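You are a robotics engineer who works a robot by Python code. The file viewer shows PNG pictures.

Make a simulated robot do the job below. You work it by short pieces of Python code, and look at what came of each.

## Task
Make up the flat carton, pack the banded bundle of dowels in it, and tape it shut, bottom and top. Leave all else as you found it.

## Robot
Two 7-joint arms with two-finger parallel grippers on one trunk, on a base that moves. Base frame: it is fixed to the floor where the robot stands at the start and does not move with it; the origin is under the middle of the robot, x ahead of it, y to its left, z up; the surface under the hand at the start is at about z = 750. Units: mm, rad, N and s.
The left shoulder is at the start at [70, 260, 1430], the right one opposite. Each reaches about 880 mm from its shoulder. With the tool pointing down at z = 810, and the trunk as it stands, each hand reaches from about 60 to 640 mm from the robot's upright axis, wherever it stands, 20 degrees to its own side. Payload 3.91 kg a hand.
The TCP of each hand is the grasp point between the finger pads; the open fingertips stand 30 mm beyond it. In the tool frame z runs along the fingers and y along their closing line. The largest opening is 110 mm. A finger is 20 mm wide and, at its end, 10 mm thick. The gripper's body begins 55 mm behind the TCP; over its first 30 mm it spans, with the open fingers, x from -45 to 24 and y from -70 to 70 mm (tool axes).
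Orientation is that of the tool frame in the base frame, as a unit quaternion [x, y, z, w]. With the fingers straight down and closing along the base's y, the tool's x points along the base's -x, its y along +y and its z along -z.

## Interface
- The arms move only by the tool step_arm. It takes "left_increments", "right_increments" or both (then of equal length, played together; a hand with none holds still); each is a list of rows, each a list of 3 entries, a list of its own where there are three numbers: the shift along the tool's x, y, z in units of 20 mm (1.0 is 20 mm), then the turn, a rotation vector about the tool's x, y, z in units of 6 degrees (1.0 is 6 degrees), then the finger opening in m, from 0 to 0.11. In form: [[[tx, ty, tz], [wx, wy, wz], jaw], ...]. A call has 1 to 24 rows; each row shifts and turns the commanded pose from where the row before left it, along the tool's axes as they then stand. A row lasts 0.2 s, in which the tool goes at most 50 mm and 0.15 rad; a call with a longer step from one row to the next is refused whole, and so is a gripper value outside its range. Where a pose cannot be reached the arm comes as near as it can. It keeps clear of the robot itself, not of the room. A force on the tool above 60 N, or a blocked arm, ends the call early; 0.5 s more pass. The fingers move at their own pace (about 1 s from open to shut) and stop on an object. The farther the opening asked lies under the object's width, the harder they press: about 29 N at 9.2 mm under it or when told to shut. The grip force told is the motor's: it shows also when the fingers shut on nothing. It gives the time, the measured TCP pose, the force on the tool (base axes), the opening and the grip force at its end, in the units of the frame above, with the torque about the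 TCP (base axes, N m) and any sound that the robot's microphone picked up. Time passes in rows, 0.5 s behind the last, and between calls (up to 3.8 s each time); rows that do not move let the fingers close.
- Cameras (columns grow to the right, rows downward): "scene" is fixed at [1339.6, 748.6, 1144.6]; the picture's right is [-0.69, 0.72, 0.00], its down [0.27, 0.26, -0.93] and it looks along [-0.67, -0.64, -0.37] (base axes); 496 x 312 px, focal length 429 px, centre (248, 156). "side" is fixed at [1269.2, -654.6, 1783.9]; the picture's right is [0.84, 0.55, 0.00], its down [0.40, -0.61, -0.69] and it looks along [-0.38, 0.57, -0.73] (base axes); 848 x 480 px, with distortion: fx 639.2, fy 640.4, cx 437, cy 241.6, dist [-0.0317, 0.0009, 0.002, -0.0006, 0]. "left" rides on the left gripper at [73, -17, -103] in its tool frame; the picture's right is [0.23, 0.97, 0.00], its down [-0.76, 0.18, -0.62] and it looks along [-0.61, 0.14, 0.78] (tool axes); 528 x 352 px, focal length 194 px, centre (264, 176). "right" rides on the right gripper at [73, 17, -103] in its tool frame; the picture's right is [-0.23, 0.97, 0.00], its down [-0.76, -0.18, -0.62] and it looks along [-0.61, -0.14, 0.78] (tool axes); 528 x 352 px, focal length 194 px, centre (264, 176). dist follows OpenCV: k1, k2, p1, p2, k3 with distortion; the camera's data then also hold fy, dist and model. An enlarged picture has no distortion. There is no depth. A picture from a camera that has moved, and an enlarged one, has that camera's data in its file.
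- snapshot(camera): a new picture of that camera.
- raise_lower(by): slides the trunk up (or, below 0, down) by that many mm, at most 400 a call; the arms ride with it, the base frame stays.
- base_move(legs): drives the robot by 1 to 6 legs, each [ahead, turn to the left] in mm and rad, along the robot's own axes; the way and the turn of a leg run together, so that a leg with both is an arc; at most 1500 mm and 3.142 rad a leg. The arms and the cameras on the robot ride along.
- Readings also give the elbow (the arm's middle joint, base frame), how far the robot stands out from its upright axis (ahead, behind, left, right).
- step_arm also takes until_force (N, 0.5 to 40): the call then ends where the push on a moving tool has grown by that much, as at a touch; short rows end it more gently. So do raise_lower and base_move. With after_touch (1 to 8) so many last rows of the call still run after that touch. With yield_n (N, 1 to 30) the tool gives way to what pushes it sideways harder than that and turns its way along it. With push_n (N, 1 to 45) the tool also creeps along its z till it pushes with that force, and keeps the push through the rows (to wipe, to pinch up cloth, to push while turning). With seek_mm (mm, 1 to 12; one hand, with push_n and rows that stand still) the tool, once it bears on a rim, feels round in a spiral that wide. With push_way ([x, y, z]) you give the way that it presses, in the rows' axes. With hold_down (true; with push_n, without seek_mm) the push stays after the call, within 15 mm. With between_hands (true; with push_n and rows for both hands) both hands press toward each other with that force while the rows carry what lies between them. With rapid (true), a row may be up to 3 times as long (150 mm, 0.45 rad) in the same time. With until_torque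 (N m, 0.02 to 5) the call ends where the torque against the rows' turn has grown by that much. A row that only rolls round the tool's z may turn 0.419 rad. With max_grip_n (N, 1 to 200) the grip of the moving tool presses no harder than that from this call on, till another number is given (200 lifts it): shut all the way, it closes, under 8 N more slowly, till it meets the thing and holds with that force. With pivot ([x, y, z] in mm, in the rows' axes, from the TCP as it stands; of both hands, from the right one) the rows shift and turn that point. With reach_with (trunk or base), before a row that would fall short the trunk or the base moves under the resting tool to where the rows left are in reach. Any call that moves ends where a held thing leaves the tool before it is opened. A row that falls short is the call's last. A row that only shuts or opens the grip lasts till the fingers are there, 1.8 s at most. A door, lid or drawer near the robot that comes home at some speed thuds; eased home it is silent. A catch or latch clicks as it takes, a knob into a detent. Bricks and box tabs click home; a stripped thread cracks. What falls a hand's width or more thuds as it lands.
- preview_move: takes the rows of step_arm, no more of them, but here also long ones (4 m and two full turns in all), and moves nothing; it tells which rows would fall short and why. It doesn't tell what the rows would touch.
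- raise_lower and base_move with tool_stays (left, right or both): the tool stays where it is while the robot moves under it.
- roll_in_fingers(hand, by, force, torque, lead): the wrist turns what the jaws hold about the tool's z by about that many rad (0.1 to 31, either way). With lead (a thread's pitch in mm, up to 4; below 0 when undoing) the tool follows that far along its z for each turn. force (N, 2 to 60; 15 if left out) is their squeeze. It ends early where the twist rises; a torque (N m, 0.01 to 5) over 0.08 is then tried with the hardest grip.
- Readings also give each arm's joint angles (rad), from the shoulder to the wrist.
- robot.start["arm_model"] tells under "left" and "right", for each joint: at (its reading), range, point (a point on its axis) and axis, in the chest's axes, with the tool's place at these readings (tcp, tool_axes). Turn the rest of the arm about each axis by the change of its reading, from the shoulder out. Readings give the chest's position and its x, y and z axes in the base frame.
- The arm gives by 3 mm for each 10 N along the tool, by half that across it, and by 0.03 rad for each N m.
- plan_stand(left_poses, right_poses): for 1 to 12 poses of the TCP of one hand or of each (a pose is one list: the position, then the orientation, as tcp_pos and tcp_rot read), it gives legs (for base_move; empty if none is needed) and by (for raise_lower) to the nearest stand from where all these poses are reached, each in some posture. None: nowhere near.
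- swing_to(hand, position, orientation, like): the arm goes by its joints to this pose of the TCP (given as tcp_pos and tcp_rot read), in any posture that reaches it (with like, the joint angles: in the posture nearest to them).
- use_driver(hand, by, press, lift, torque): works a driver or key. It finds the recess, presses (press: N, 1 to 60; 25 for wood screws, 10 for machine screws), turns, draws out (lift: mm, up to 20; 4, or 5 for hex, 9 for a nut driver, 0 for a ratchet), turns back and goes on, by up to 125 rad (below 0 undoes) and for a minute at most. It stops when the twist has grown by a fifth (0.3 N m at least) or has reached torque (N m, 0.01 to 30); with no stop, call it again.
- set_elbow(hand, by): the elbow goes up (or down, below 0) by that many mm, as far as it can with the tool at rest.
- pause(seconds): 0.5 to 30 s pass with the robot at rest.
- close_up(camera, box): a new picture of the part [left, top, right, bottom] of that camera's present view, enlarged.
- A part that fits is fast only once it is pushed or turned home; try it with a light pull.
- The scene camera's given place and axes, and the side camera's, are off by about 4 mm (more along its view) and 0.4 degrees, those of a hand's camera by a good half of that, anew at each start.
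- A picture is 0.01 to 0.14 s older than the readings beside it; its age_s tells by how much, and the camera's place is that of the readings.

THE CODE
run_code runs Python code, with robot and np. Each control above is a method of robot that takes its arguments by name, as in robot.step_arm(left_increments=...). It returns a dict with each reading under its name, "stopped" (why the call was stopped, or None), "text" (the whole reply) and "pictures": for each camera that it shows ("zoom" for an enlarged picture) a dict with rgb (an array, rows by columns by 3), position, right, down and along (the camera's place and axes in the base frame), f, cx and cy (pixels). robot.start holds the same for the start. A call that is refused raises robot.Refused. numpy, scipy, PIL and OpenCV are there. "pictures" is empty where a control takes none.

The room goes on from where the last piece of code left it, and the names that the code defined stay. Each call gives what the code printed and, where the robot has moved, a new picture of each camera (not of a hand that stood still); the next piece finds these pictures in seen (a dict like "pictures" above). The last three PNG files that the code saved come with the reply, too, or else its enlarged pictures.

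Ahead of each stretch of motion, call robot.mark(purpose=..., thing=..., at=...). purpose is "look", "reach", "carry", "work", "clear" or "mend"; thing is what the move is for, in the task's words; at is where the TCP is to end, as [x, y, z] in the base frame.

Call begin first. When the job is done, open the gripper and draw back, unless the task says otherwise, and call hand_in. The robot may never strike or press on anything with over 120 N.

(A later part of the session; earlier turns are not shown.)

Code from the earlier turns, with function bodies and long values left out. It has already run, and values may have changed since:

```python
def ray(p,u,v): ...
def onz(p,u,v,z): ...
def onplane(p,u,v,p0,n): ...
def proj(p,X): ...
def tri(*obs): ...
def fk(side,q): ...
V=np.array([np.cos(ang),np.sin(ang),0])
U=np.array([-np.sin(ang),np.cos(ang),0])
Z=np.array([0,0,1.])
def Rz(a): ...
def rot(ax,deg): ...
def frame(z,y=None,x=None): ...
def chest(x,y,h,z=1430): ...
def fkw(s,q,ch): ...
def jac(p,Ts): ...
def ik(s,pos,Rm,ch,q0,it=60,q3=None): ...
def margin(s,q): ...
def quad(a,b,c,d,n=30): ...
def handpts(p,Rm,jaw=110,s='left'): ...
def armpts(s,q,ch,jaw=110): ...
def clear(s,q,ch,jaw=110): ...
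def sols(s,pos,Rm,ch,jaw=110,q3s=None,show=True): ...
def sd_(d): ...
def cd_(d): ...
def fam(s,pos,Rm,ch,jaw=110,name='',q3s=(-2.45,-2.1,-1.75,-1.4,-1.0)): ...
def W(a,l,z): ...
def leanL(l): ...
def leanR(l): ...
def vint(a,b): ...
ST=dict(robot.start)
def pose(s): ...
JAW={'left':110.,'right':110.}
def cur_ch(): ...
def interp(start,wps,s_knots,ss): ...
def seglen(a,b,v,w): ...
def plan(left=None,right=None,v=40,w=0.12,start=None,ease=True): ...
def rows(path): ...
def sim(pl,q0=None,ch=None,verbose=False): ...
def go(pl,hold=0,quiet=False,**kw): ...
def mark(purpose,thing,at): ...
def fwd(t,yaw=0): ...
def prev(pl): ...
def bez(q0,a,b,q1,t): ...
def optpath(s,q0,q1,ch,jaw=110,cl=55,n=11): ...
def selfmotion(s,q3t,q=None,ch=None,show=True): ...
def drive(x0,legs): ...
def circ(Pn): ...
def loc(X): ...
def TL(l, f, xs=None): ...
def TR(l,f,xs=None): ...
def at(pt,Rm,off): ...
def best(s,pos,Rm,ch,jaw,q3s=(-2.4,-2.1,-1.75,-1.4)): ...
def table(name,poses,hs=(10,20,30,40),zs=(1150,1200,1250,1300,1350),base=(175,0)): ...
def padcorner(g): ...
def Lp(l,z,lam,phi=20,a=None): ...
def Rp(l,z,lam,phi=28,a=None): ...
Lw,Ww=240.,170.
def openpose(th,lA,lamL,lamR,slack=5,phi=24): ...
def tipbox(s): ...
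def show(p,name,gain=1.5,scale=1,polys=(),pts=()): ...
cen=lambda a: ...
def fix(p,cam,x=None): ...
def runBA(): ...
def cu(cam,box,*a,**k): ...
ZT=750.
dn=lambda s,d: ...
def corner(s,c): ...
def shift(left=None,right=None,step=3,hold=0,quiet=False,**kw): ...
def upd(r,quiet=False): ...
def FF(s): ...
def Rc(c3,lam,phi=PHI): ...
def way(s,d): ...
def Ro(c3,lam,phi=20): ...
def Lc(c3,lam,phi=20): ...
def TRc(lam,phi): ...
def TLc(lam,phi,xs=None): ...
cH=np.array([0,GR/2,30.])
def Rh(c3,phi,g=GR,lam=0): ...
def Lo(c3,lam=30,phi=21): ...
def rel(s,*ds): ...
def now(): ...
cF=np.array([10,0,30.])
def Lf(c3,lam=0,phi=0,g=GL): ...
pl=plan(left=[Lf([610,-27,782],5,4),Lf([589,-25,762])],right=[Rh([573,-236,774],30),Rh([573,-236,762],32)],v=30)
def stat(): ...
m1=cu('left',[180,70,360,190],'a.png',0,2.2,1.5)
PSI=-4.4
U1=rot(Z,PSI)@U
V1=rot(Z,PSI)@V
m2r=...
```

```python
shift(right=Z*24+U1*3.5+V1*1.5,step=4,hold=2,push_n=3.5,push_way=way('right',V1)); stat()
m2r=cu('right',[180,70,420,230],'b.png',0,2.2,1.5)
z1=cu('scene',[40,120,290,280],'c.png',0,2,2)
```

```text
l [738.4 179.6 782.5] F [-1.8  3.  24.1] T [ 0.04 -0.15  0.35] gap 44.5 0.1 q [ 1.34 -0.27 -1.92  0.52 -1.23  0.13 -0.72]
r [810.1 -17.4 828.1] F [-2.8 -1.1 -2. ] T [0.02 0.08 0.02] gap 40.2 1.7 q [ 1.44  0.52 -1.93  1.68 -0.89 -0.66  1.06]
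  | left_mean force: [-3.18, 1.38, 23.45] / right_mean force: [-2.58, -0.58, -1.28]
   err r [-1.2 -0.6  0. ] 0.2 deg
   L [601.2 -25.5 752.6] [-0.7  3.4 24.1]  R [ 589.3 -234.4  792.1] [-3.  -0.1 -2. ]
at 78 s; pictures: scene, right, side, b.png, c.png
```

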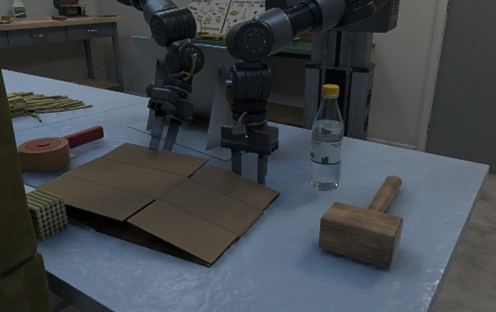

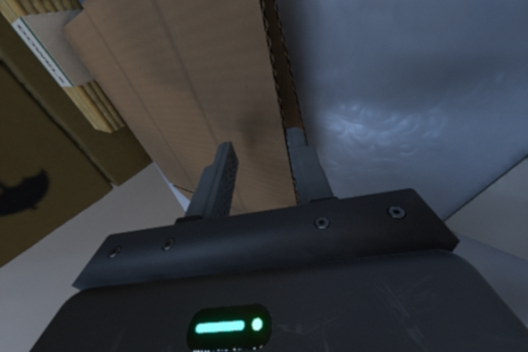

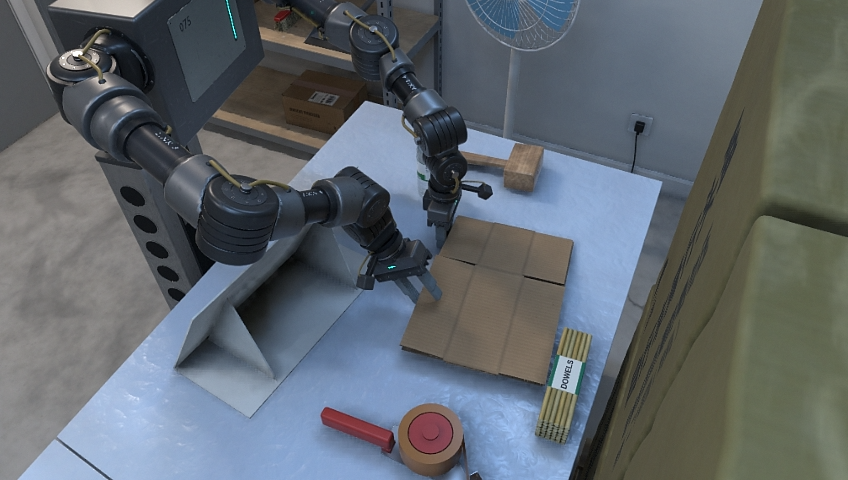

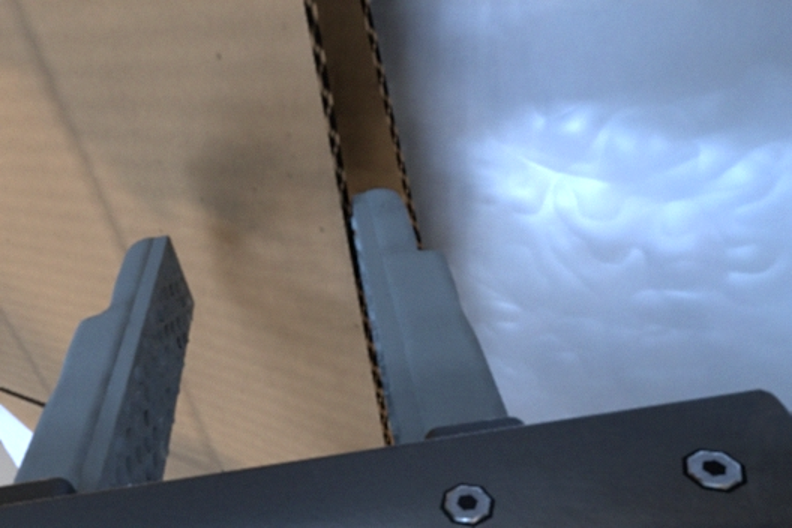

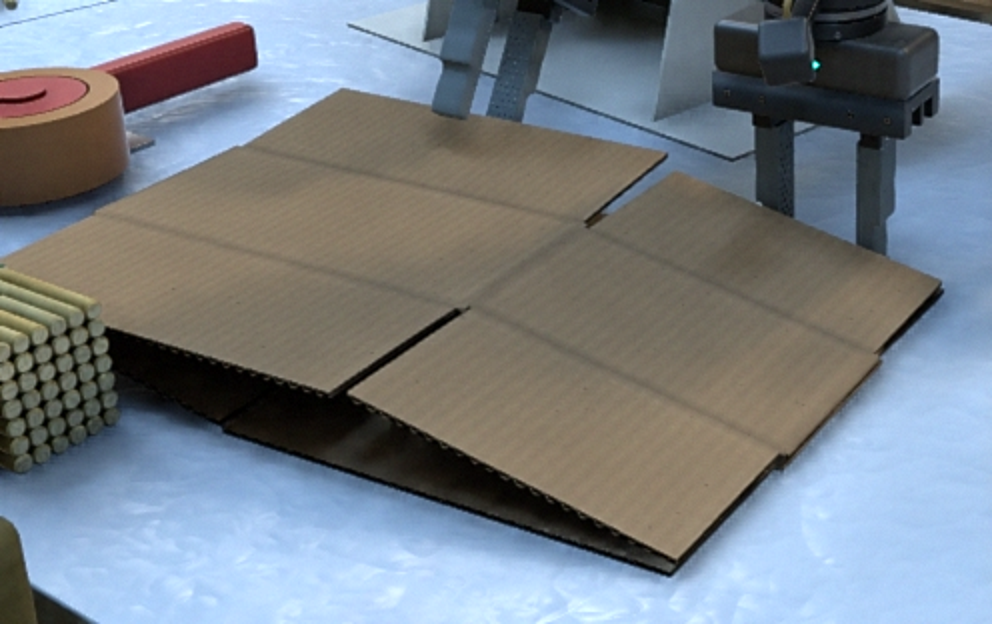

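```python
mark('work','flat carton',pose('right')[0]+Z*36+U1*13)
go(plan(right=rel('right',Z*18+U1*5+V1*.3,Z*36+U1*13+V1*.6),v=5,ease=False),hold=4,push_n=3.5,push_way=way('right',V1)); stat()
z1=cu('scene',[40,100,310,280],'a.png',0,2,2)
pa2=cu('side',[385,200,605,400],'b.png',0,1.4,1.5)
def RP(gam,beta): return rot(U1,beta)@frame(V1*cd_(gam)+U1*sd_(gam),y=-Z)
for gam in (40,50,60):
    Rm=RP(gam,10); table('pinch %d'%gam,[('right',at(W(612,-275,842),Rm,[0,0,30]),Rm,25)],hs=(17.8,),zs=(1214,),base=(169,-3))
    Rm=RP(gam,0); table('end %d'%gam,[('right',at(W(625,-85,920),Rm,[0,0,30]),Rm,25)],hs=(17.8,),zs=(1214,),base=(169,-3))
```

```text
l [738.7 179.6 782.5] F [-3.   1.7 23.5] T [ 0.01 -0.18  0.33] gap 44.5 0.0 q [ 1.34 -0.27 -1.92  0.52 -1.22  0.13 -0.72]
r [807.6  -5.3 862.7] F [-2.6 -2.3 -1.6] T [-0.03  0.05 -0.02] gap 40.2 2.0 q [ 1.5   0.49 -1.89  1.72 -1.01 -0.63  1.15]
  | left_mean force: [-2.67, 2.16, 24.04] / right_mean force: [-2.2, -1.77, -1.45]
   err r [ 0.4 -0.6 -1.4] 0.2 deg
   L [601.4 -25.5 752.6] [-2.2  2.6 23.5]  R [ 591.2 -222.2  826.7] [-3.2 -1.3 -1.6]
== pinch 40
 h 17.8 1214: -31(1.5)
== end 40
 h 17.8 1214: -15(1.7)
== pinch 50
 h 17.8 1214: -24(1.3)
== end 50
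 h 17.8 1214:  -1(1.6)
== pinch 60
 h 17.8 1214: -22(1.1)
== end 60
 h 17.8 1214:  14(1.5)
at 80 s; pictures: scene, right, side, a.png, b.png
```

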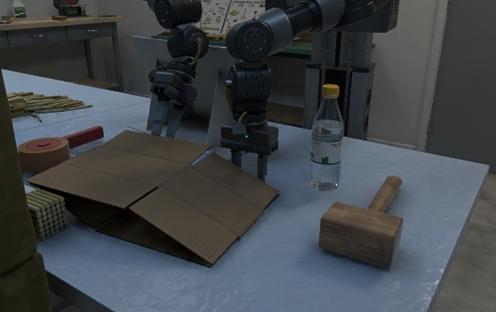

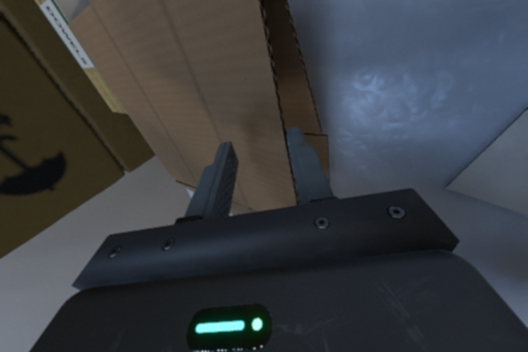

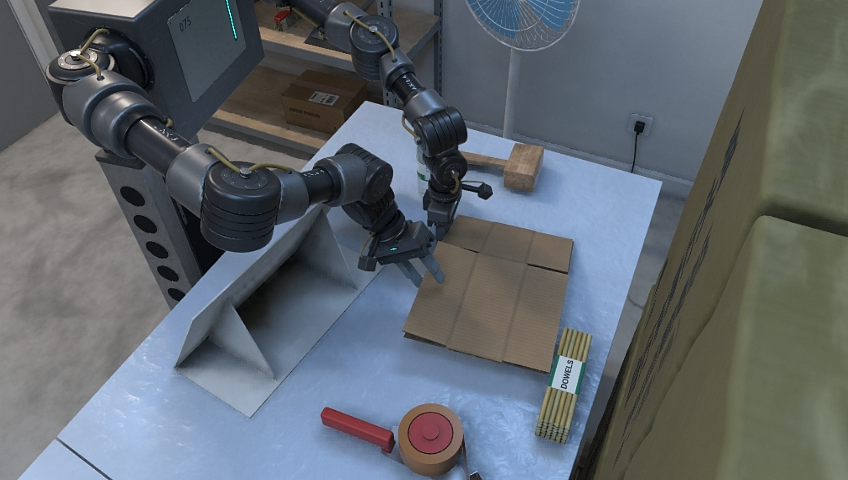

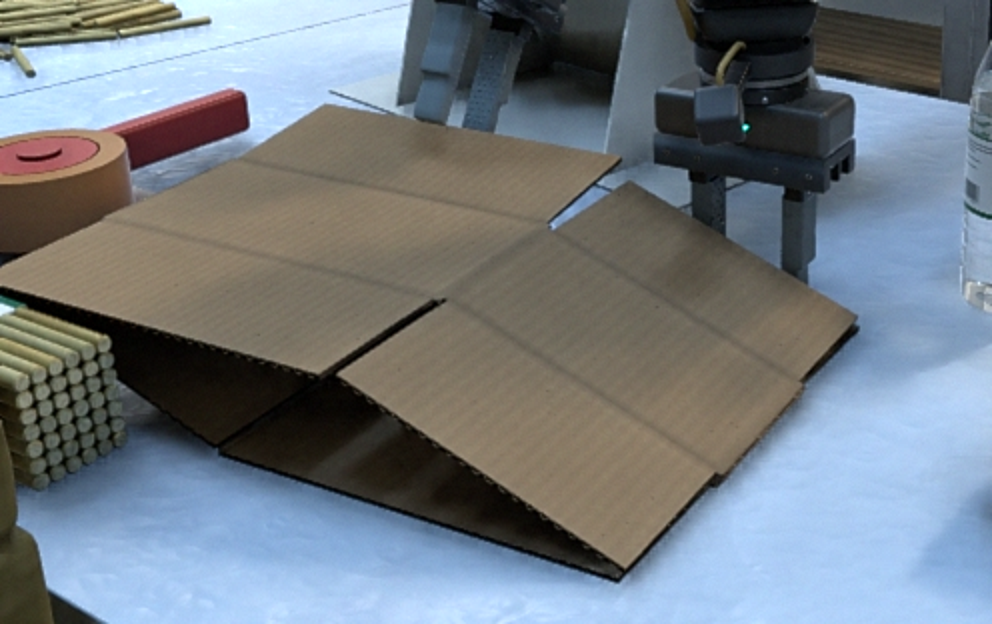

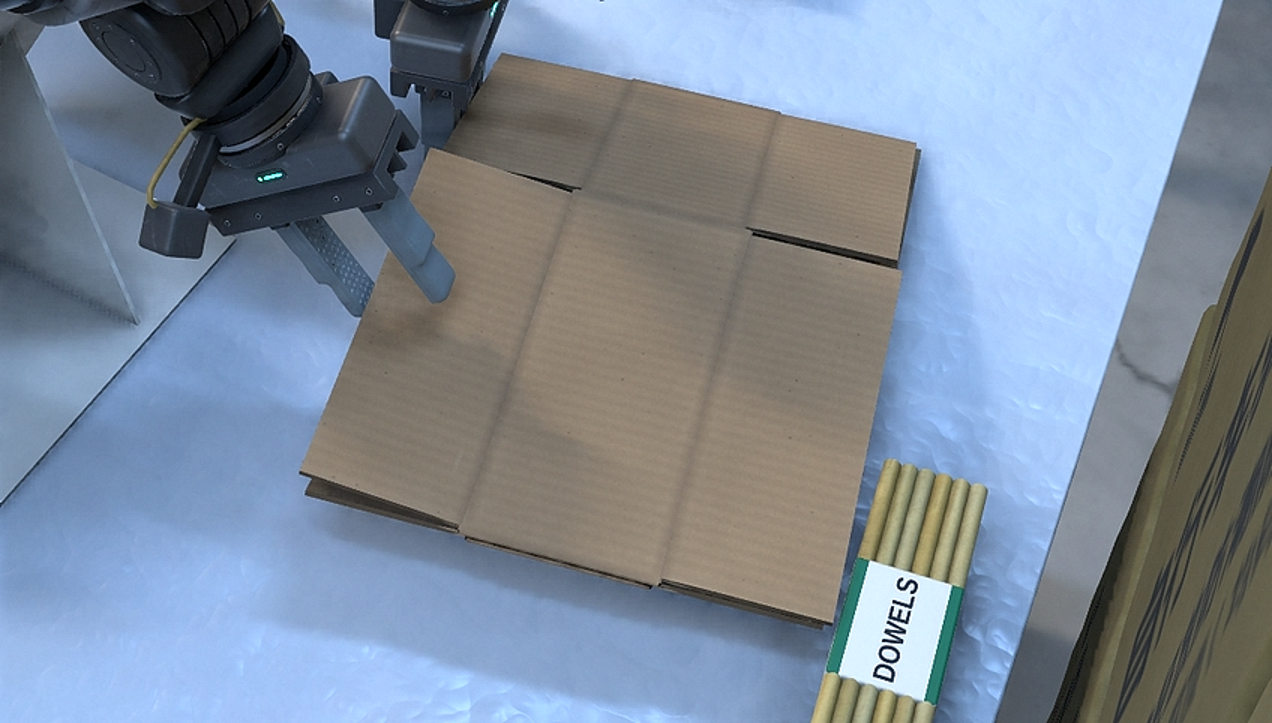

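```python
mark('clear','flat carton',pose('right')[0]-Z*14-U1*2)
go(plan(right=rel('right',-Z*14-U1*2.5-V1*.5),v=5,ease=False),hold=6,push_n=2.5,push_way=way('right',V1)); stat()
z2=cu('scene',[40,100,310,280],'a.png',0,2,2)
```

```text
l [738.8 179.6 782.5] F [-2.   1.9 24.1] T [ 0.04 -0.13  0.34] gap 44.5 0.1 q [ 1.34 -0.27 -1.92  0.52 -1.22  0.13 -0.72]
r [808.9  -7.8 849. ] F [-2.3 -0.6 -1.9] T [-0.06  0.06  0.01] gap 40.1 1.1 q [ 1.47  0.5  -1.9   1.7  -0.97 -0.65  1.11]
  | left_mean force: [-2.25, 1.82, 23.96] / right_mean force: [-2.55, -0.77, -1.12]
   err r [1.1 0.  0.3] 0.1 deg
   L [601.5 -25.6 752.6] [-1.2  2.5 24.1]  R [ 591.5 -225.   813. ] [-2.4  0.2 -1.9]
at 82 s; pictures: scene, right, side, a.png
```

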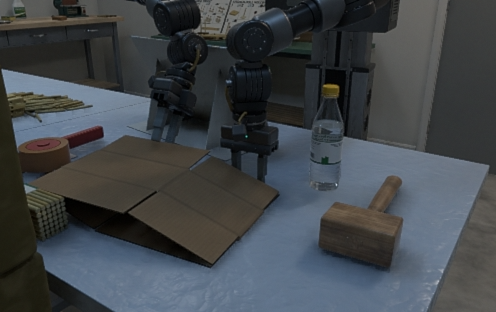

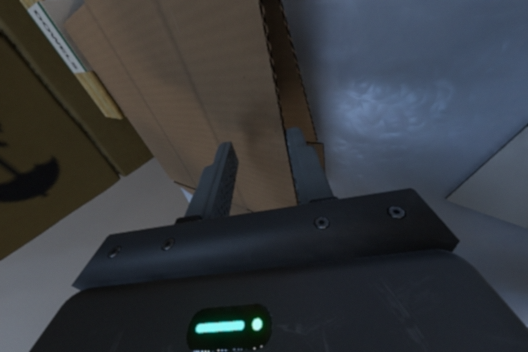

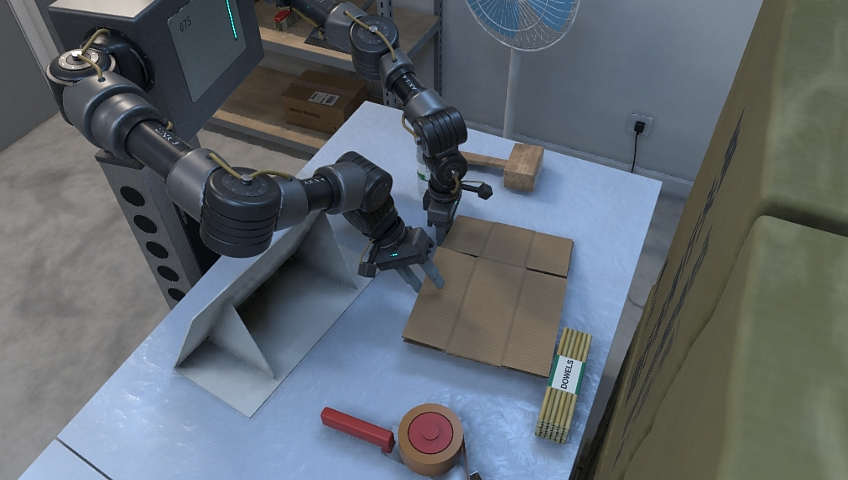

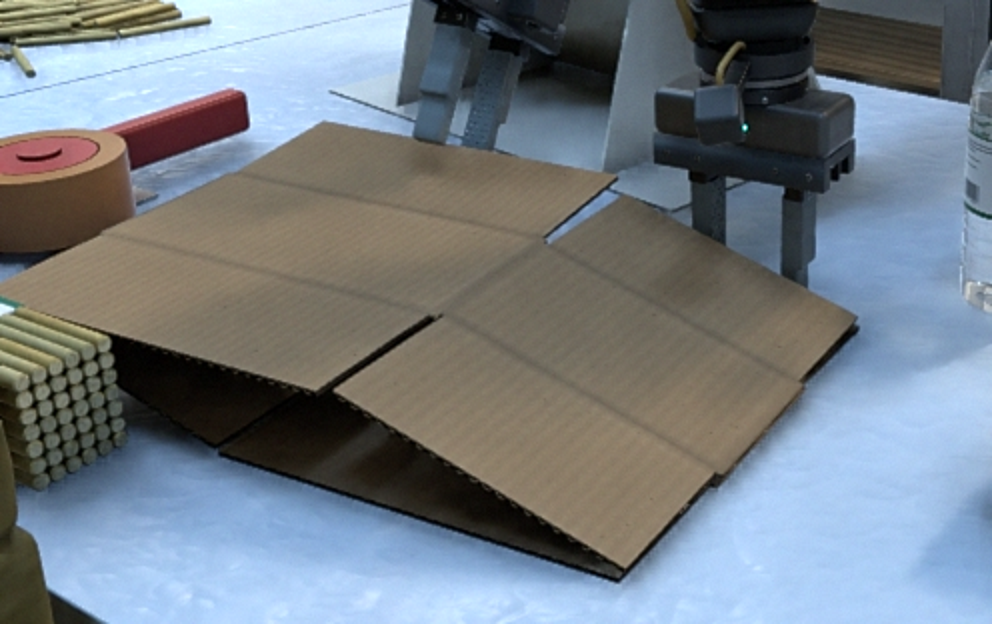

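```python
mark('work','flat carton',pose('right')[0]+Z*24+U1*11)
go(plan(right=rel('right',Z*24+U1*10+V1*1),v=5,ease=False),hold=4,push_n=3.2,push_way=way('right',V1)); stat()
m1=cu('left',[180,110,420,270],'a.png',0,2.5,2)
z1=cu('side',[400,205,500,262],'b.png',0,1.8,1)
print(pose('left')[1].T@V1,pose('left')[1].T@Z)
```

```text
l [738.8 179.6 782.5] F [-3.   2.  23.5] T [ 0.   -0.15  0.38] gap 44.5 0.0 q [ 1.34 -0.27 -1.92  0.52 -1.22  0.13 -0.72]
r [806.3   1.6 875. ] F [-2.9 -2.6 -1. ] T [-0.07  0.09  0.02] gap 40.6 1.9 q [ 1.51  0.48 -1.87  1.72 -1.05 -0.62  1.18]
  | left_mean force: [-2.2, 1.97, 23.81] / right_mean force: [-2.92, -1.87, -1.12]
   err r [-0.9 -0.5  2. ] 0.1 deg
   L [601.5 -25.6 752.6] [-2.1  2.9 23.5]  R [ 592.4 -215.3  839. ] [-3.6 -1.4 -1. ]
[1.    0.027 0.012] [ 0.012 -0.    -1.   ]
at 84 s; pictures: scene, right, side, a.png, b.png
```

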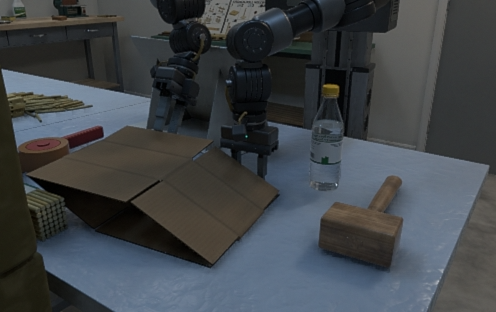

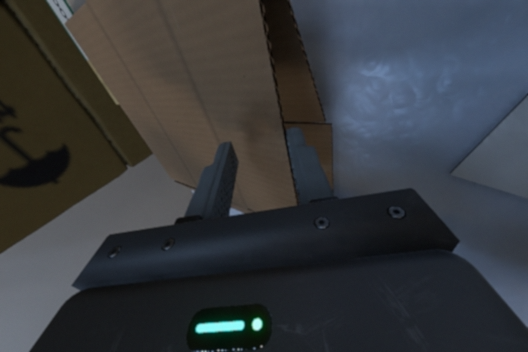

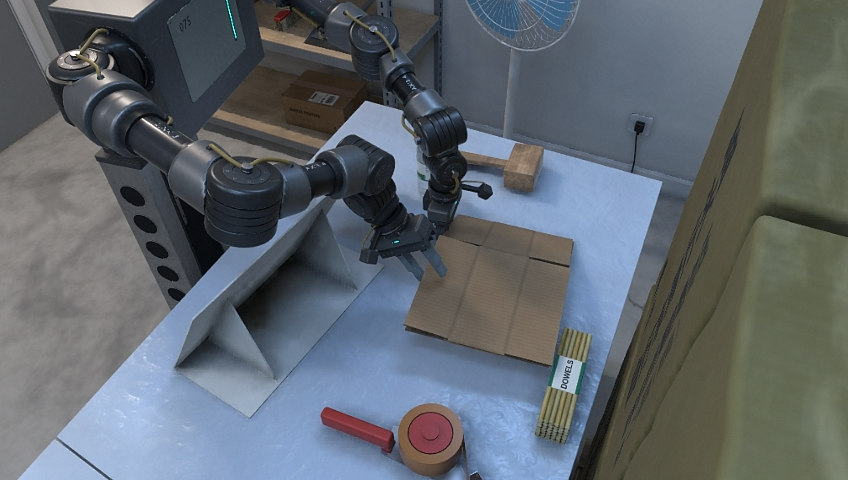

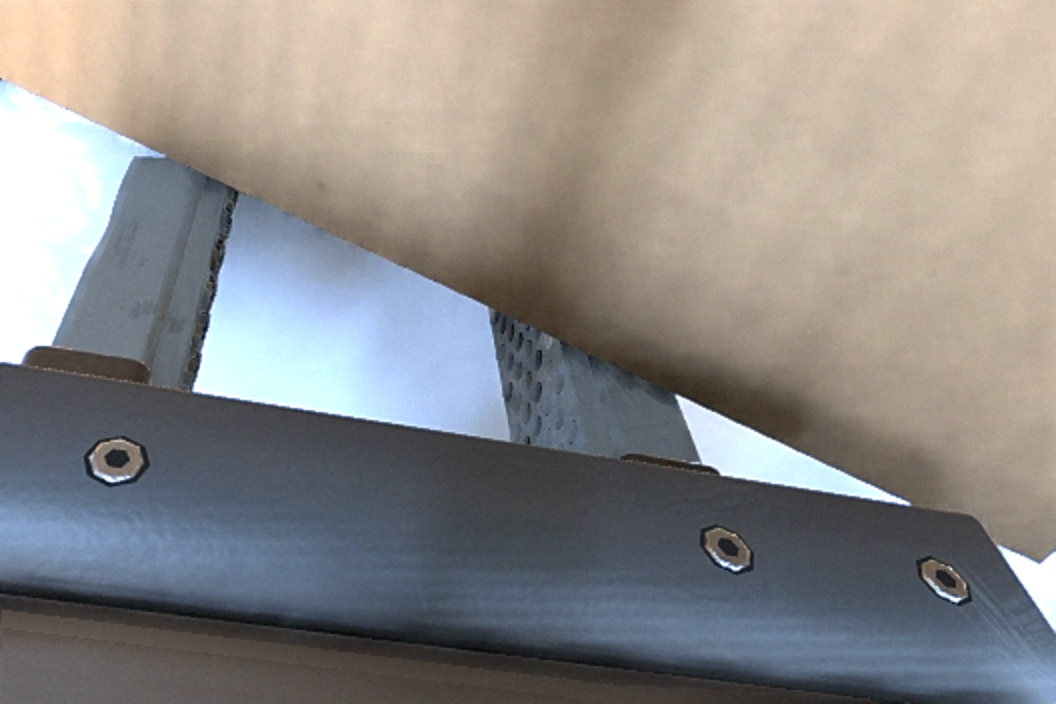

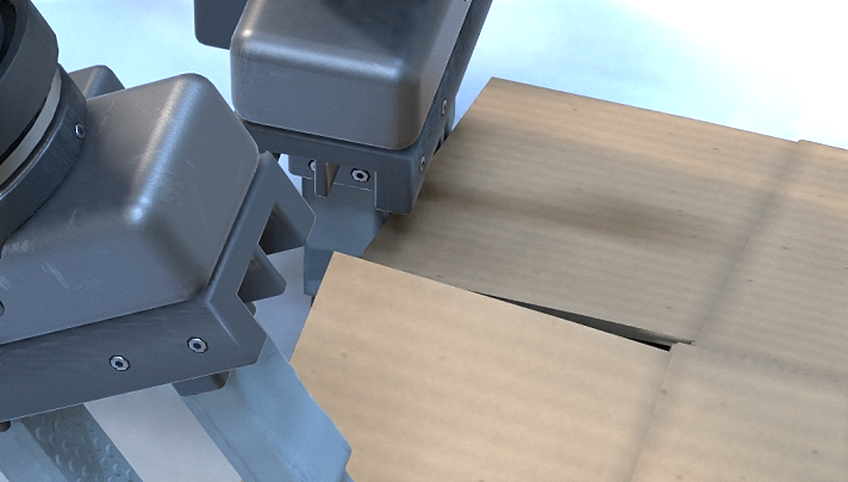

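```python
def about(s,off,ax,deg,d=(0,0,0),jaw=None):
    p,Rm=pose(s); c_=p+Rm@np.array(off,float); R2=rot(ax,deg)@Rm
    return (c_+np.array(d)-R2@np.array(off,float),R2,JAW[s] if jaw is None else jaw)
def TT(s): f=np.array(ST[s+'_wrist_torque']); return np.array([f@V,f@U,f[2]]).round(2)
mark('work','flat carton',pose('left')[0])
pl=plan(left=[about('left',cF,U1,3)],w=.015,ease=False); sim(pl); go(pl,hold=3); stat(); print(TT('left'),pose('left')[1].T@Z)
```

```text
sim left 4 rows err 0 margin 0.01 {'board': 95, 'bottle': 69, 'mallet': 166, 'gun': 376, 'dowels': 299, 'table': 2} end [ 1.33 -0.39 -2.26  0.32 -1.17  0.5  -0.7 ]
   arm-arm 84
l [740.3 179.7 782.9] F [-12.4   0.9  29.6] T [ 0.1  -0.59  0.22] gap 44.5 0.1 q [ 1.34 -0.37 -2.21  0.37 -1.16  0.44 -0.69]
r [806.2   3.  876.2] F [-0.7 -0.9  0.1] T [-0.02  0.02 -0.01] gap 39.8 0.2 q [ 1.51  0.48 -1.87  1.72 -1.04 -0.63  1.17]
  | left_mean force: [-11.44, 0.83, 28.48] / right_mean force: [-1.2, -0.9, -1.15]
   err l [-0.  -0.3 -0.1] 0.8 deg
   L [601.8 -25.9 752.7] [-11.3   5.1  29.6]  R [ 592.9 -213.9  840.2] [-1.  -0.6  0.1]
[-0.11 -0.59  0.22] [-0.026 -0.002 -1.   ]
at 86 s; pictures: scene, side
```

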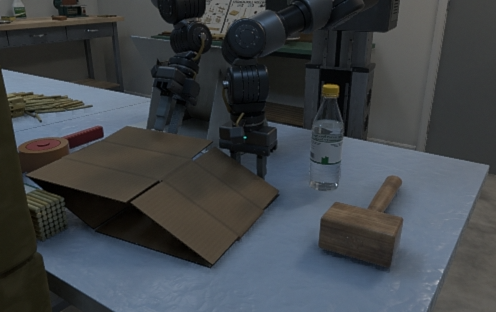

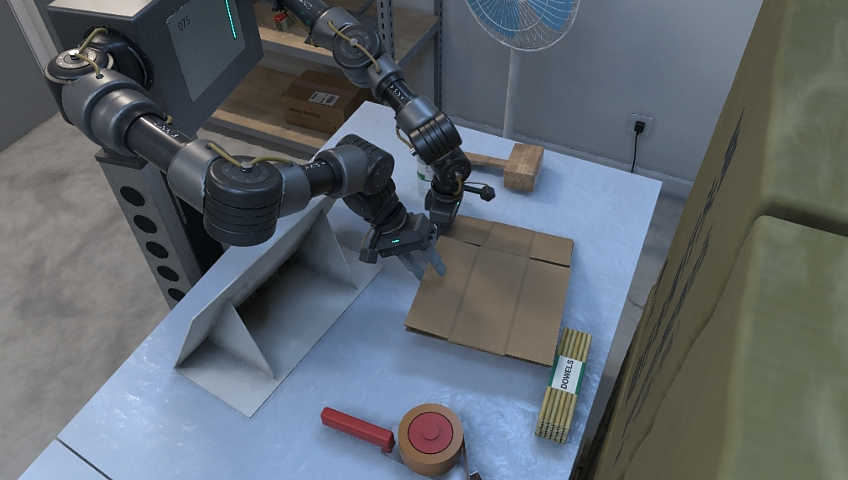

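```python
now()
mark('mend','flat carton',Rh([585,-237,757],32)[0])
lb=about('left',cF,U1,-3)
go(plan(left=[lb,lb,lb,lb,lb],right=rel('right',-Z*4-U1*2,-Z*30-U1*14-V1*1,-Z*58-U1*20-V1*2,-Z*81-U1*22-V1*4,-Z*81-U1*22-V1*12),v=16,w=.03)); stat(); now()
pa2=cu('side',[385,200,605,400],'b.png',0,1.4,1.5)
cB=np.array([-10,0,30.])
def Lb(c3,lam=2,phi=25,g=100): Rm=TLc(lam,phi); return (at(W(*c3),Rm,cB),Rm,g)
pl=plan(left=[Lf([597,-26,775],0,4),Lb([660,-35,785],2,20,85),Lb([692,-42,766])]); sim(pl); prev(pl)
```

```text
{'left': {'board': 98, 'bottle': 70, 'mallet': 167, 'gun': 377, 'dowels': 300, 'table': 3}, 'right': {'board': 28, 'bottle': 256, 'mallet': 383, 'gun': 245, 'dowels': 248, 'table': 85}}
l [737.4 178.9 782.6] F [ 2.2  0.6 27.2] T [ 0.13 -0.26  0.17] gap 44.5 0.0 q [ 1.38 -0.26 -2.05  0.61 -1.15  0.22 -0.61]
r [803.1 -21.  790.8] F [0.2 0.3 0.3] T [0.   0.02 0.  ] gap 39.8 0.0 q [ 1.36  0.52 -1.94  1.65 -0.8  -0.71  0.99]
   err l [-1.4 -0.4  0.2] 0.6 deg
   err r [ 2.5  0.4 -4.4] 0.2 deg
   L [600.1 -25.9 752.8] [ 2.3 -0.2 27.2]  R [ 581.7 -235.4  754.8] [0.3 0.2 0.3]
{'left': {'board': 110, 'bottle': 66, 'mallet': 167, 'gun': 379, 'dowels': 306, 'table': 2}, 'right': {'board': 35, 'bottle': 273, 'mallet': 389, 'gun': 186, 'dowels': 249, 'table': 2}}
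sim left 5 rows err 0 margin 0.15 {'board': 110, 'bottle': 62, 'mallet': 150, 'gun': 350, 'dowels': 228, 'table': 15} end [ 1.36 -0.25 -2.05  0.57 -0.86 -0.08 -0.67]
   arm-arm 97
preview: every row is in reach
at 89 s; pictures: scene, right, side, b.png
```

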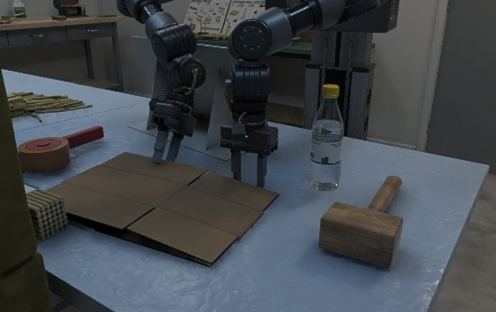

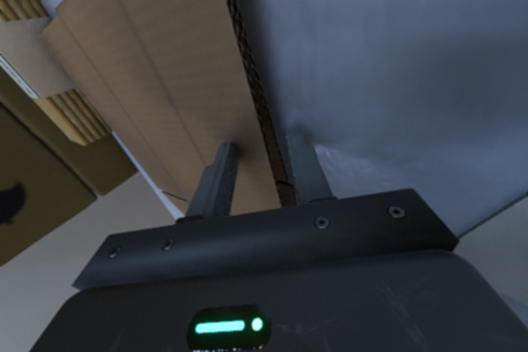

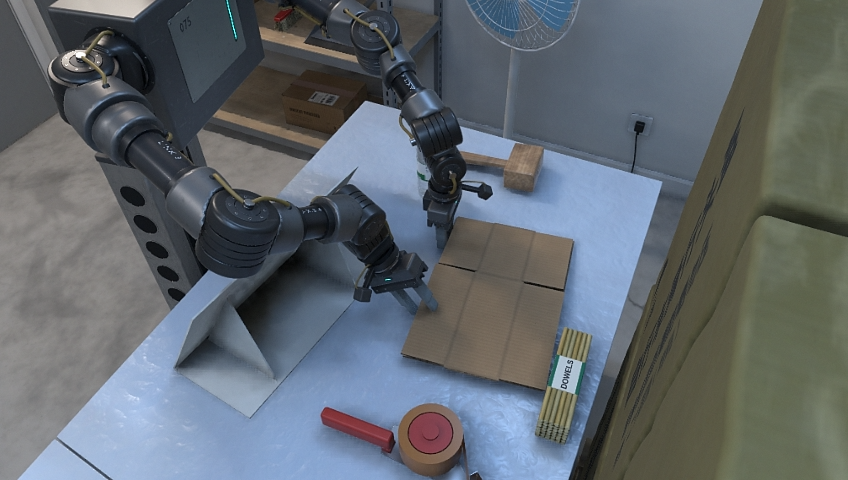

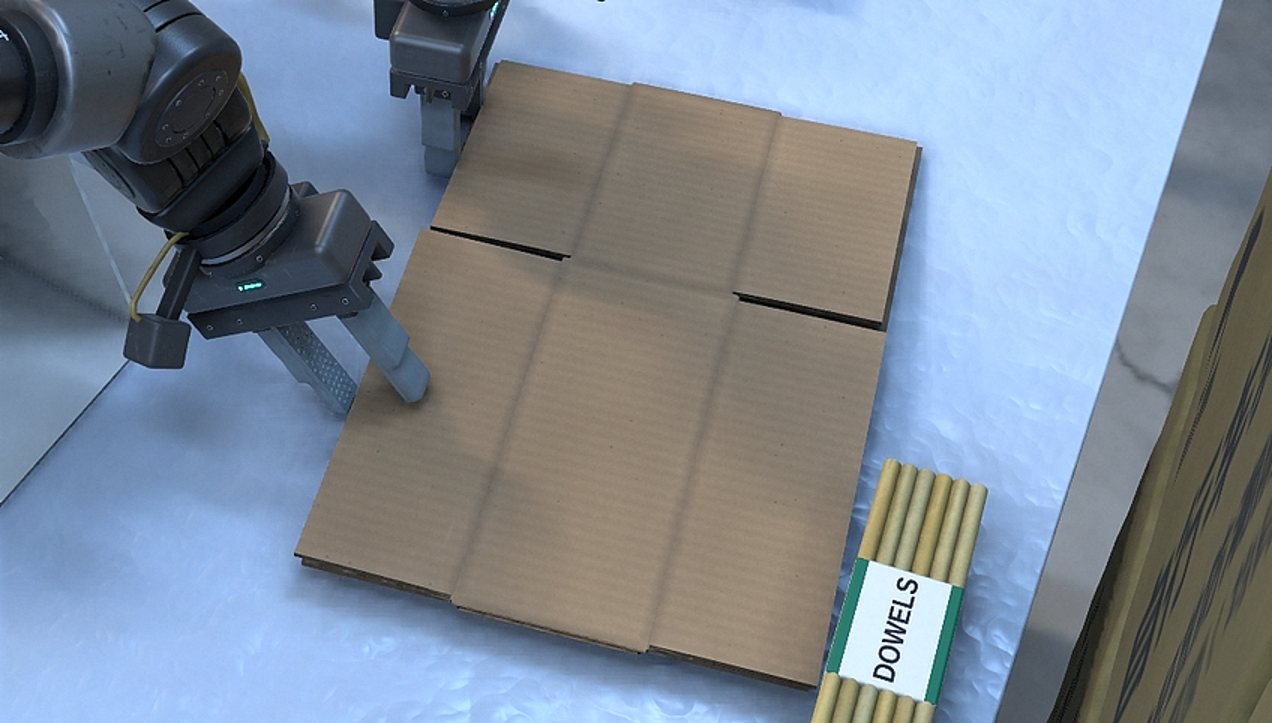

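```python
z1=cu('scene',[40,130,290,280],'a.png',0,2.4,2)
m2r=cu('right',[200,110,350,210],'b.png',0,2.6,2)
m1=cu('left',[150,70,450,230],'c.png',0,2.5,2)
```

```text
at 89 s; pictures: a.png, b.png, c.png
```

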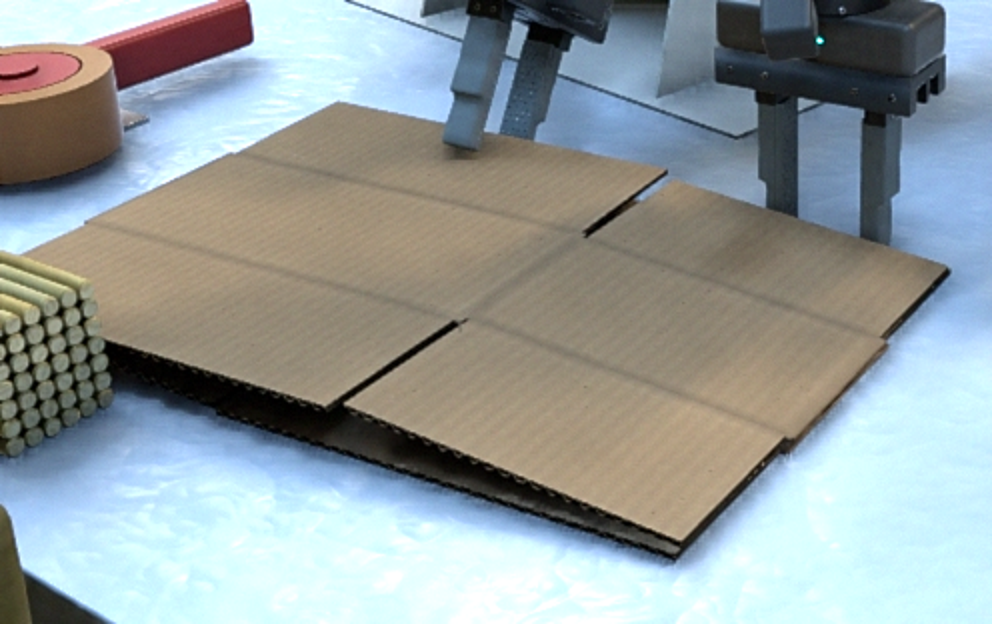

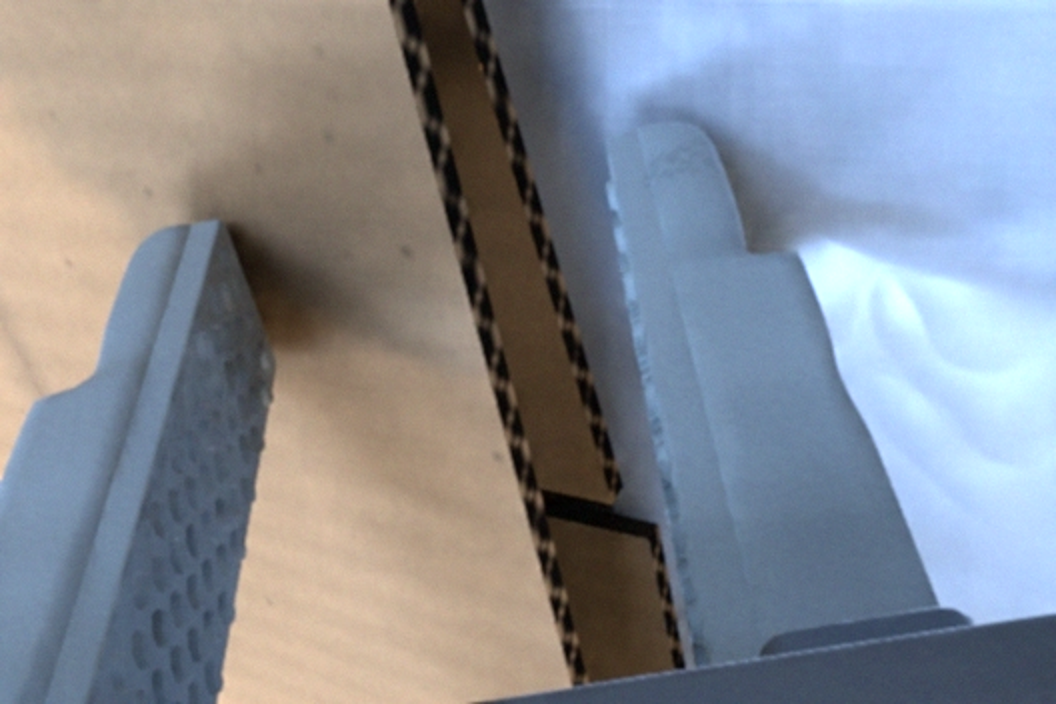

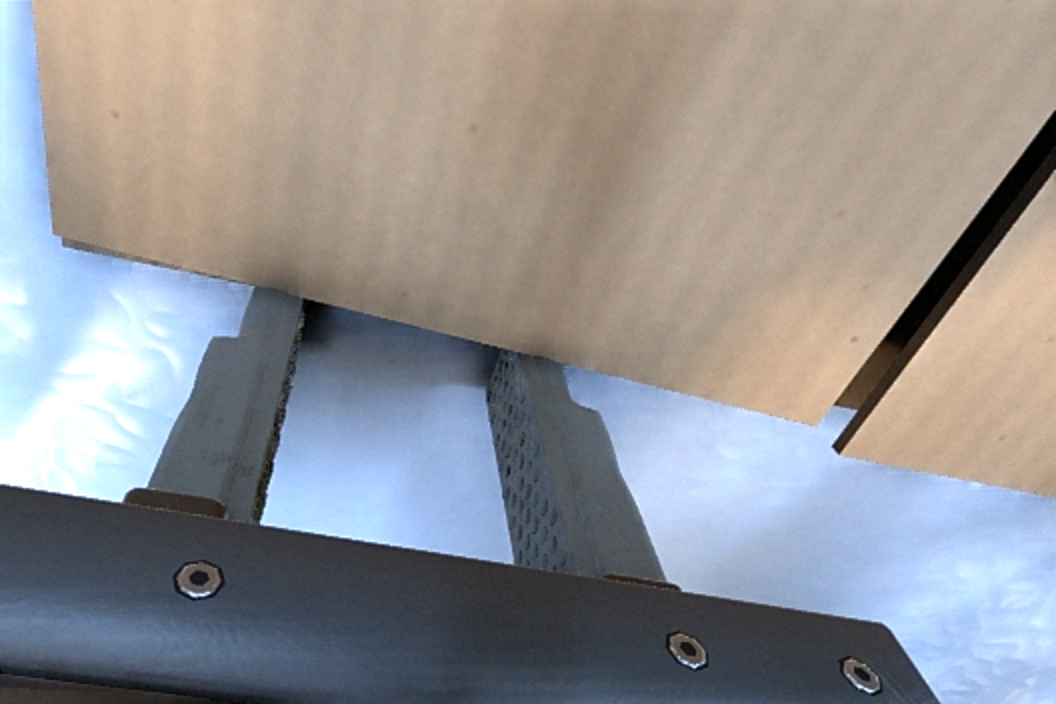

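```python
def T3(*o):
    X,e=tri(*[(p,u/s,v/s) for p,u,v,s in o]); return loc(X),e
print('major corner T',T3((z1,667,171,2),(pa2,422,229,1.5),(m1,843,456,2)))
print('minor corner T',T3((z1,671,180,2),(pa2,431,227,1.5),(m1,816,426,2)))
print('minor corner A',T3((z1,949,268,2),(pa2,502,60,1.5),(m1,53,235,2)))
print('major corner B',T3((z1,338,101,2),(pa2,294,553,1.5)))
print('far major T',T3((z1,327,406,2),(pa2,886,332,1.5)))
print('root near',T3((z1,587,235,2),(pa2,568,259,1.5)))
print('bottom major corner',loc(onz(m2r,655/2,525/2,753)))
```

```text
major corner T (array([ 593.9, -121.4,  776.3]), [0.7, 0.4, 0.9])
minor corner T (array([ 598. , -115.8,  772.8]), [1.0, 0.4, 1.0])
minor corner A (array([606.1,  48.3, 755.9]), [0.6, 0.7, 1.0])
major corner B (array([ 581.3, -355.4,  776.7]), [0.0, 0.0])
far major T (array([ 866.7, -134.5,  773.2]), [0.1, 0.1])
root near (array([ 680.9, -121.3,  773.5]), [0.9, 0.9])
bottom major corner [ 590.8 -184.9  753. ]
at 89 s; pictures: none, as the robot has not moved
```

```python
PSI=-3.0; U1=rot(Z,PSI)@U; V1=rot(Z,PSI)@V
def aa(l): return 728.6-10+(l+125)*0.0524
# edge A (bottom corner) at about l=+44, B at -365
def stroke(th,lB,lamR,lamL=30,seat=8,slack=4):
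    d=np.sqrt(Lw**2+Ww**2+2*Lw*Ww*cd_(th)); h=Lw*sd_(th)+slack; x=np.sqrt(d*d-h*h) if th<80 else Ww+Lw*cd_(th)
    lA=lB+x; lr=lB-np.interp(th,[25,60,90,105],[11,19,21,23])
    return Lc([aa(lA),lA-seat*sd_(lamL)*cd_(min(th,90))+3*sd_(th),ZT+h-seat*cd_(lamL)],lamL),Ro([aa(lB),lr,751.5],lamR,22)
ww=[stroke(*x) for x in [(6,-365,26),(25,-350,26),(45,-315,28),(70,-250,32),(90,-200,35),(105,-200,37)]]
pre=[(Lf([597,-26,778],0,4),Rh([578,-238,785],31)),(Lc([660,50,800],20,15),Ro([640,-330,805],15,25)),(Lc([aa(50),56,765],30),Ro([aa(-365),-375,782],26,22))]
pl=plan(left=[w[0] for w in pre+ww],right=[w[1] for w in pre+ww]); qe=sim(pl,verbose=True); prev(pl)
for z in (880,920):
  for l in (-25,0):
    fam('left',W(615,l,z),TLc(0,85),cur_ch(),50,'pinch')
```

```text
[734. 177. 802.] [ 1.41 -0.18 -1.95  0.81 -1.18  0.08 -0.53] 0 {'board': 111, 'bottle': 63, 'mallet': 178, 'gun': 382, 'dowels': 317, 'table': 21}
    [736. 185. 818.] [ 1.44 -0.06 -1.89  1.01 -1.13 -0.01 -0.49] 0 {'board': 122, 'bottle': 53, 'mallet': 173, 'gun': 398, 'dowels': 334, 'table': 35}
    [748. 213. 829.] [ 1.45  0.06 -1.85  1.12 -1.03 -0.04 -0.54] 0 {'board': 159, 'bottle': 44, 'mallet': 144, 'gun': 427, 'dowels': 334, 'table': 44}
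    [766. 246. 836.] [ 1.44  0.17 -1.83  1.14 -0.91 -0.02 -0.64] 0 {'board': 205, 'bottle': 37, 'mallet': 112, 'gun': 447, 'dowels': 330, 'table': 48}
    [787. 268. 836.] [ 1.42  0.22 -1.82  1.08 -0.8   0.04 -0.74] 0 {'board': 238, 'bottle': 43, 'mallet': 86, 'gun': 458, 'dowels': 321, 'table': 47}
    [818. 287. 818.] [ 1.36  0.17 -1.84  0.85 -0.69  0.19 -0.88] 0 {'board': 277, 'bottle': 68, 'mallet': 56, 'gun': 465, 'dowels': 306, 'table': 29}
    [837. 297. 803.] [ 1.31  0.12 -1.86  0.64 -0.6   0.34 -0.97] 0 {'board': 295, 'bottle': 67, 'mallet': 38, 'gun': 469, 'dowels': 298, 'table': 13}
    [843. 281. 813.] [ 1.32  0.1  -1.85  0.65 -0.61  0.33 -0.95] 0 {'board': 283, 'bottle': 66, 'mallet': 57, 'gun': 452, 'dowels': 284, 'table': 22}
    [844. 279. 848.] [ 1.38  0.15 -1.81  0.76 -0.66  0.28 -0.92] 0 {'board': 278, 'bottle': 89, 'mallet': 82, 'gun': 451, 'dowels': 283, 'table': 58}
    [844. 276. 891.] [ 1.45  0.18 -1.78  0.86 -0.72  0.25 -0.88] 0 {'board': 268, 'bottle': 105, 'mallet': 119, 'gun': 453, 'dowels': 288, 'table': 101}
    [846. 271. 929.] [ 1.51  0.19 -1.76  0.91 -0.77  0.24 -0.84] 0 {'board': 262, 'bottle': 126, 'mallet': 155, 'gun': 456, 'dowels': 295, 'table': 138}
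    [849. 262. 966.] [ 1.57  0.18 -1.74  0.94 -0.82  0.25 -0.8 ] 0 {'board': 259, 'bottle': 136, 'mallet': 189, 'gun': 458, 'dowels': 305, 'table': 176}
    [ 853.  249. 1004.] [ 1.63  0.16 -1.72  0.94 -0.87  0.27 -0.77] 0 {'board': 259, 'bottle': 155, 'mallet': 226, 'gun': 459, 'dowels': 315, 'table': 214}
    [ 858.  231. 1022.] [ 1.66  0.11 -1.72  0.9  -0.9   0.28 -0.75] 0 {'board': 252, 'bottle': 172, 'mallet': 251, 'gun': 450, 'dowels': 314, 'table': 231}
    [ 866.  205. 1025.] [ 1.67  0.04 -1.73  0.84 -0.9   0.29 -0.73] 0 {'board': 239, 'bottle': 187, 'mallet': 272, 'gun': 428, 'dowels': 301, 'table': 235}
    [ 875.  176. 1022.] [ 1.66 -0.04 -1.74  0.75 -0.89  0.31 -0.73] 0 {'board': 225, 'bottle': 198, 'mallet': 286, 'gun': 400, 'dowels': 284, 'table': 231}
    [ 880.  158. 1017.] [ 1.65 -0.1  -1.76  0.68 -0.88  0.33 -0.73] 0 {'board': 218, 'bottle': 204, 'mallet': 293, 'gun': 382, 'dowels': 273, 'table': 227}
sim left 17 rows err 0 margin 0.22 {'board': 111, 'bottle': 37, 'mallet': 38, 'gun': 382, 'dowels': 273, 'table': 13} end [ 1.65 -0.1  -1.76  0.68 -0.88  0.33 -0.73]
    [801. -23. 815.] [ 1.4   0.53 -1.92  1.69 -0.89 -0.68  1.04] 0 {'board': 33, 'bottle': 275, 'mallet': 394, 'gun': 195, 'dowels': 252, 'table': 25}
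    [808. -32. 828.] [ 1.43  0.59 -1.9   1.7  -0.85 -0.59  0.97] 0 {'board': 41, 'bottle': 290, 'mallet': 409, 'gun': 187, 'dowels': 249, 'table': 39}
    [831. -52. 834.] [ 1.44  0.67 -1.89  1.64 -0.76 -0.44  0.83] 0 {'board': 70, 'bottle': 324, 'mallet': 436, 'gun': 162, 'dowels': 239, 'table': 49}
    [862. -75. 837.] [ 1.44  0.72 -1.88  1.52 -0.69 -0.25  0.69] 0 {'board': 91, 'bottle': 365, 'mallet': 468, 'gun': 132, 'dowels': 221, 'table': 56}
    [893. -93. 838.] [ 1.43  0.72 -1.87  1.35 -0.65 -0.04  0.58] 0 {'board': 89, 'bottle': 402, 'mallet': 496, 'gun': 101, 'dowels': 198, 'table': 57}
    [ 937. -107.  830.] [ 1.4   0.65 -1.88  1.03 -0.62  0.24  0.45] 0 {'board': 79, 'bottle': 443, 'mallet': 520, 'gun': 69, 'dowels': 159, 'table': 50}
    [ 966. -114.  816.] [ 1.35  0.51 -1.93  0.65 -0.59  0.55  0.36] 0 {'board': 59, 'bottle': 472, 'mallet': 536, 'gun': 43, 'dowels': 134, 'table': 36}
    [ 966. -115.  784.] [ 1.28  0.44 -1.97  0.48 -0.53  0.65  0.36] 0 {'board': 31, 'bottle': 473, 'mallet': 537, 'gun': 12, 'dowels': 121, 'table': 4}
    [ 964. -109.  784.] [ 1.28  0.44 -1.95  0.5  -0.54  0.63  0.36] 0 {'board': 33, 'bottle': 468, 'mallet': 531, 'gun': 13, 'dowels': 121, 'table': 4}
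    [ 961. -100.  784.] [ 1.28  0.44 -1.94  0.54 -0.55  0.59  0.36] 0 {'board': 34, 'bottle': 458, 'mallet': 521, 'gun': 13, 'dowels': 122, 'table': 4}
    [957. -86. 784.] [ 1.28  0.43 -1.92  0.56 -0.54  0.58  0.37] 0 {'board': 33, 'bottle': 447, 'mallet': 506, 'gun': 12, 'dowels': 122, 'table': 4}
    [951. -65. 784.] [ 1.28  0.42 -1.9   0.58 -0.54  0.57  0.38] 0 {'board': 32, 'bottle': 428, 'mallet': 484, 'gun': 12, 'dowels': 122, 'table': 4}
    [940. -28. 784.] [ 1.26  0.39 -1.86  0.61 -0.53  0.54  0.4 ] 0 {'board': 28, 'bottle': 395, 'mallet': 444, 'gun': 34, 'dowels': 123, 'table': 4}
    [927.  15. 784.] [ 1.25  0.34 -1.83  0.63 -0.52  0.51  0.43] 0 {'board': 23, 'bottle': 357, 'mallet': 398, 'gun': 70, 'dowels': 125, 'table': 4}
    [923.  29. 783.] [ 1.24  0.32 -1.82  0.6  -0.51  0.54  0.43] 0 {'board': 19, 'bottle': 346, 'mallet': 384, 'gun': 81, 'dowels': 124, 'table': 4}
    [923.  28. 783.] [ 1.24  0.32 -1.82  0.58 -0.5   0.57  0.43] 0 {'board': 17, 'bottle': 346, 'mallet': 385, 'gun': 79, 'dowels': 123, 'table': 4}
    [924.  26. 783.] [ 1.24  0.32 -1.83  0.57 -0.49  0.59  0.43] 0 {'board': 16, 'bottle': 348, 'mallet': 386, 'gun': 77, 'dowels': 123, 'table': 4}
sim right 17 rows err 0 margin 0.44 {'board': 16, 'bottle': 275, 'mallet': 384, 'gun': 12, 'dowels': 121, 'table': 4} end [ 1.24  0.32 -1.83  0.57 -0.49  0.59  0.43]
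   arm-arm 97
preview: every row is in reach
-- pinch left [761. 188. 880.]
    [ 0.79  0.02 -1.75  1.29  1.37 -0.87 -2.65] m0.10 {'board': 44, 'bottle': 43, 'mallet': 174, 'gun': 399, 'dowels': 307, 'table': 51}
    [ 0.6   0.   -1.4   1.34  1.21 -0.63 -2.85] m0.15 {'board': 41, 'bottle': 43, 'mallet': 185, 'gun': 399, 'dowels': 307, 'table': 60}
-- pinch left [753. 211. 880.]
    [ 0.79  0.09 -1.75  1.36  1.38 -0.86 -2.67] m0.09 {'board': 67, 'bottle': 18, 'mallet': 163, 'gun': 422, 'dowels': 323, 'table': 51}
    [ 0.6   0.07 -1.4   1.41  1.21 -0.64 -2.85] m0.15 {'board': 65, 'bottle': 18, 'mallet': 163, 'gun': 422, 'dowels': 323, 'table': 60}
-- pinch left [761. 188. 920.]
    [ 1.39 -0.06 -2.1   1.53 -0.93 -1.64 -0.12] m0.34 {'board': 43, 'bottle': 50, 'mallet': 202, 'gun': 408, 'dowels': 317, 'table': 126}
    [ 0.85  0.03 -1.75  1.4   1.46 -0.94 -2.79] m0.01 {'board': 43, 'bottle': 50, 'mallet': 174, 'gun': 408, 'dowels': 317, 'table': 84}
    [ 0.65  0.01 -1.4   1.45  1.27 -0.71 -2.96] m0.04 {'board': 42, 'bottle': 50, 'mallet': 184, 'gun': 408, 'dowels': 317, 'table': 94}
-- pinch left [753. 211. 920.]
    [ 1.39 -0.01 -2.1   1.57 -1.01 -1.66 -0.03] m0.35 {'board': 67, 'bottle': 26, 'mallet': 182, 'gun': 431, 'dowels': 333, 'table': 126}
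    [ 0.65  0.08 -1.4   1.52  1.27 -0.72 -2.97] m0.04 {'board': 66, 'bottle': 26, 'mallet': 182, 'gun': 431, 'dowels': 333, 'table': 93}
at 89 s; pictures: scene, side
```

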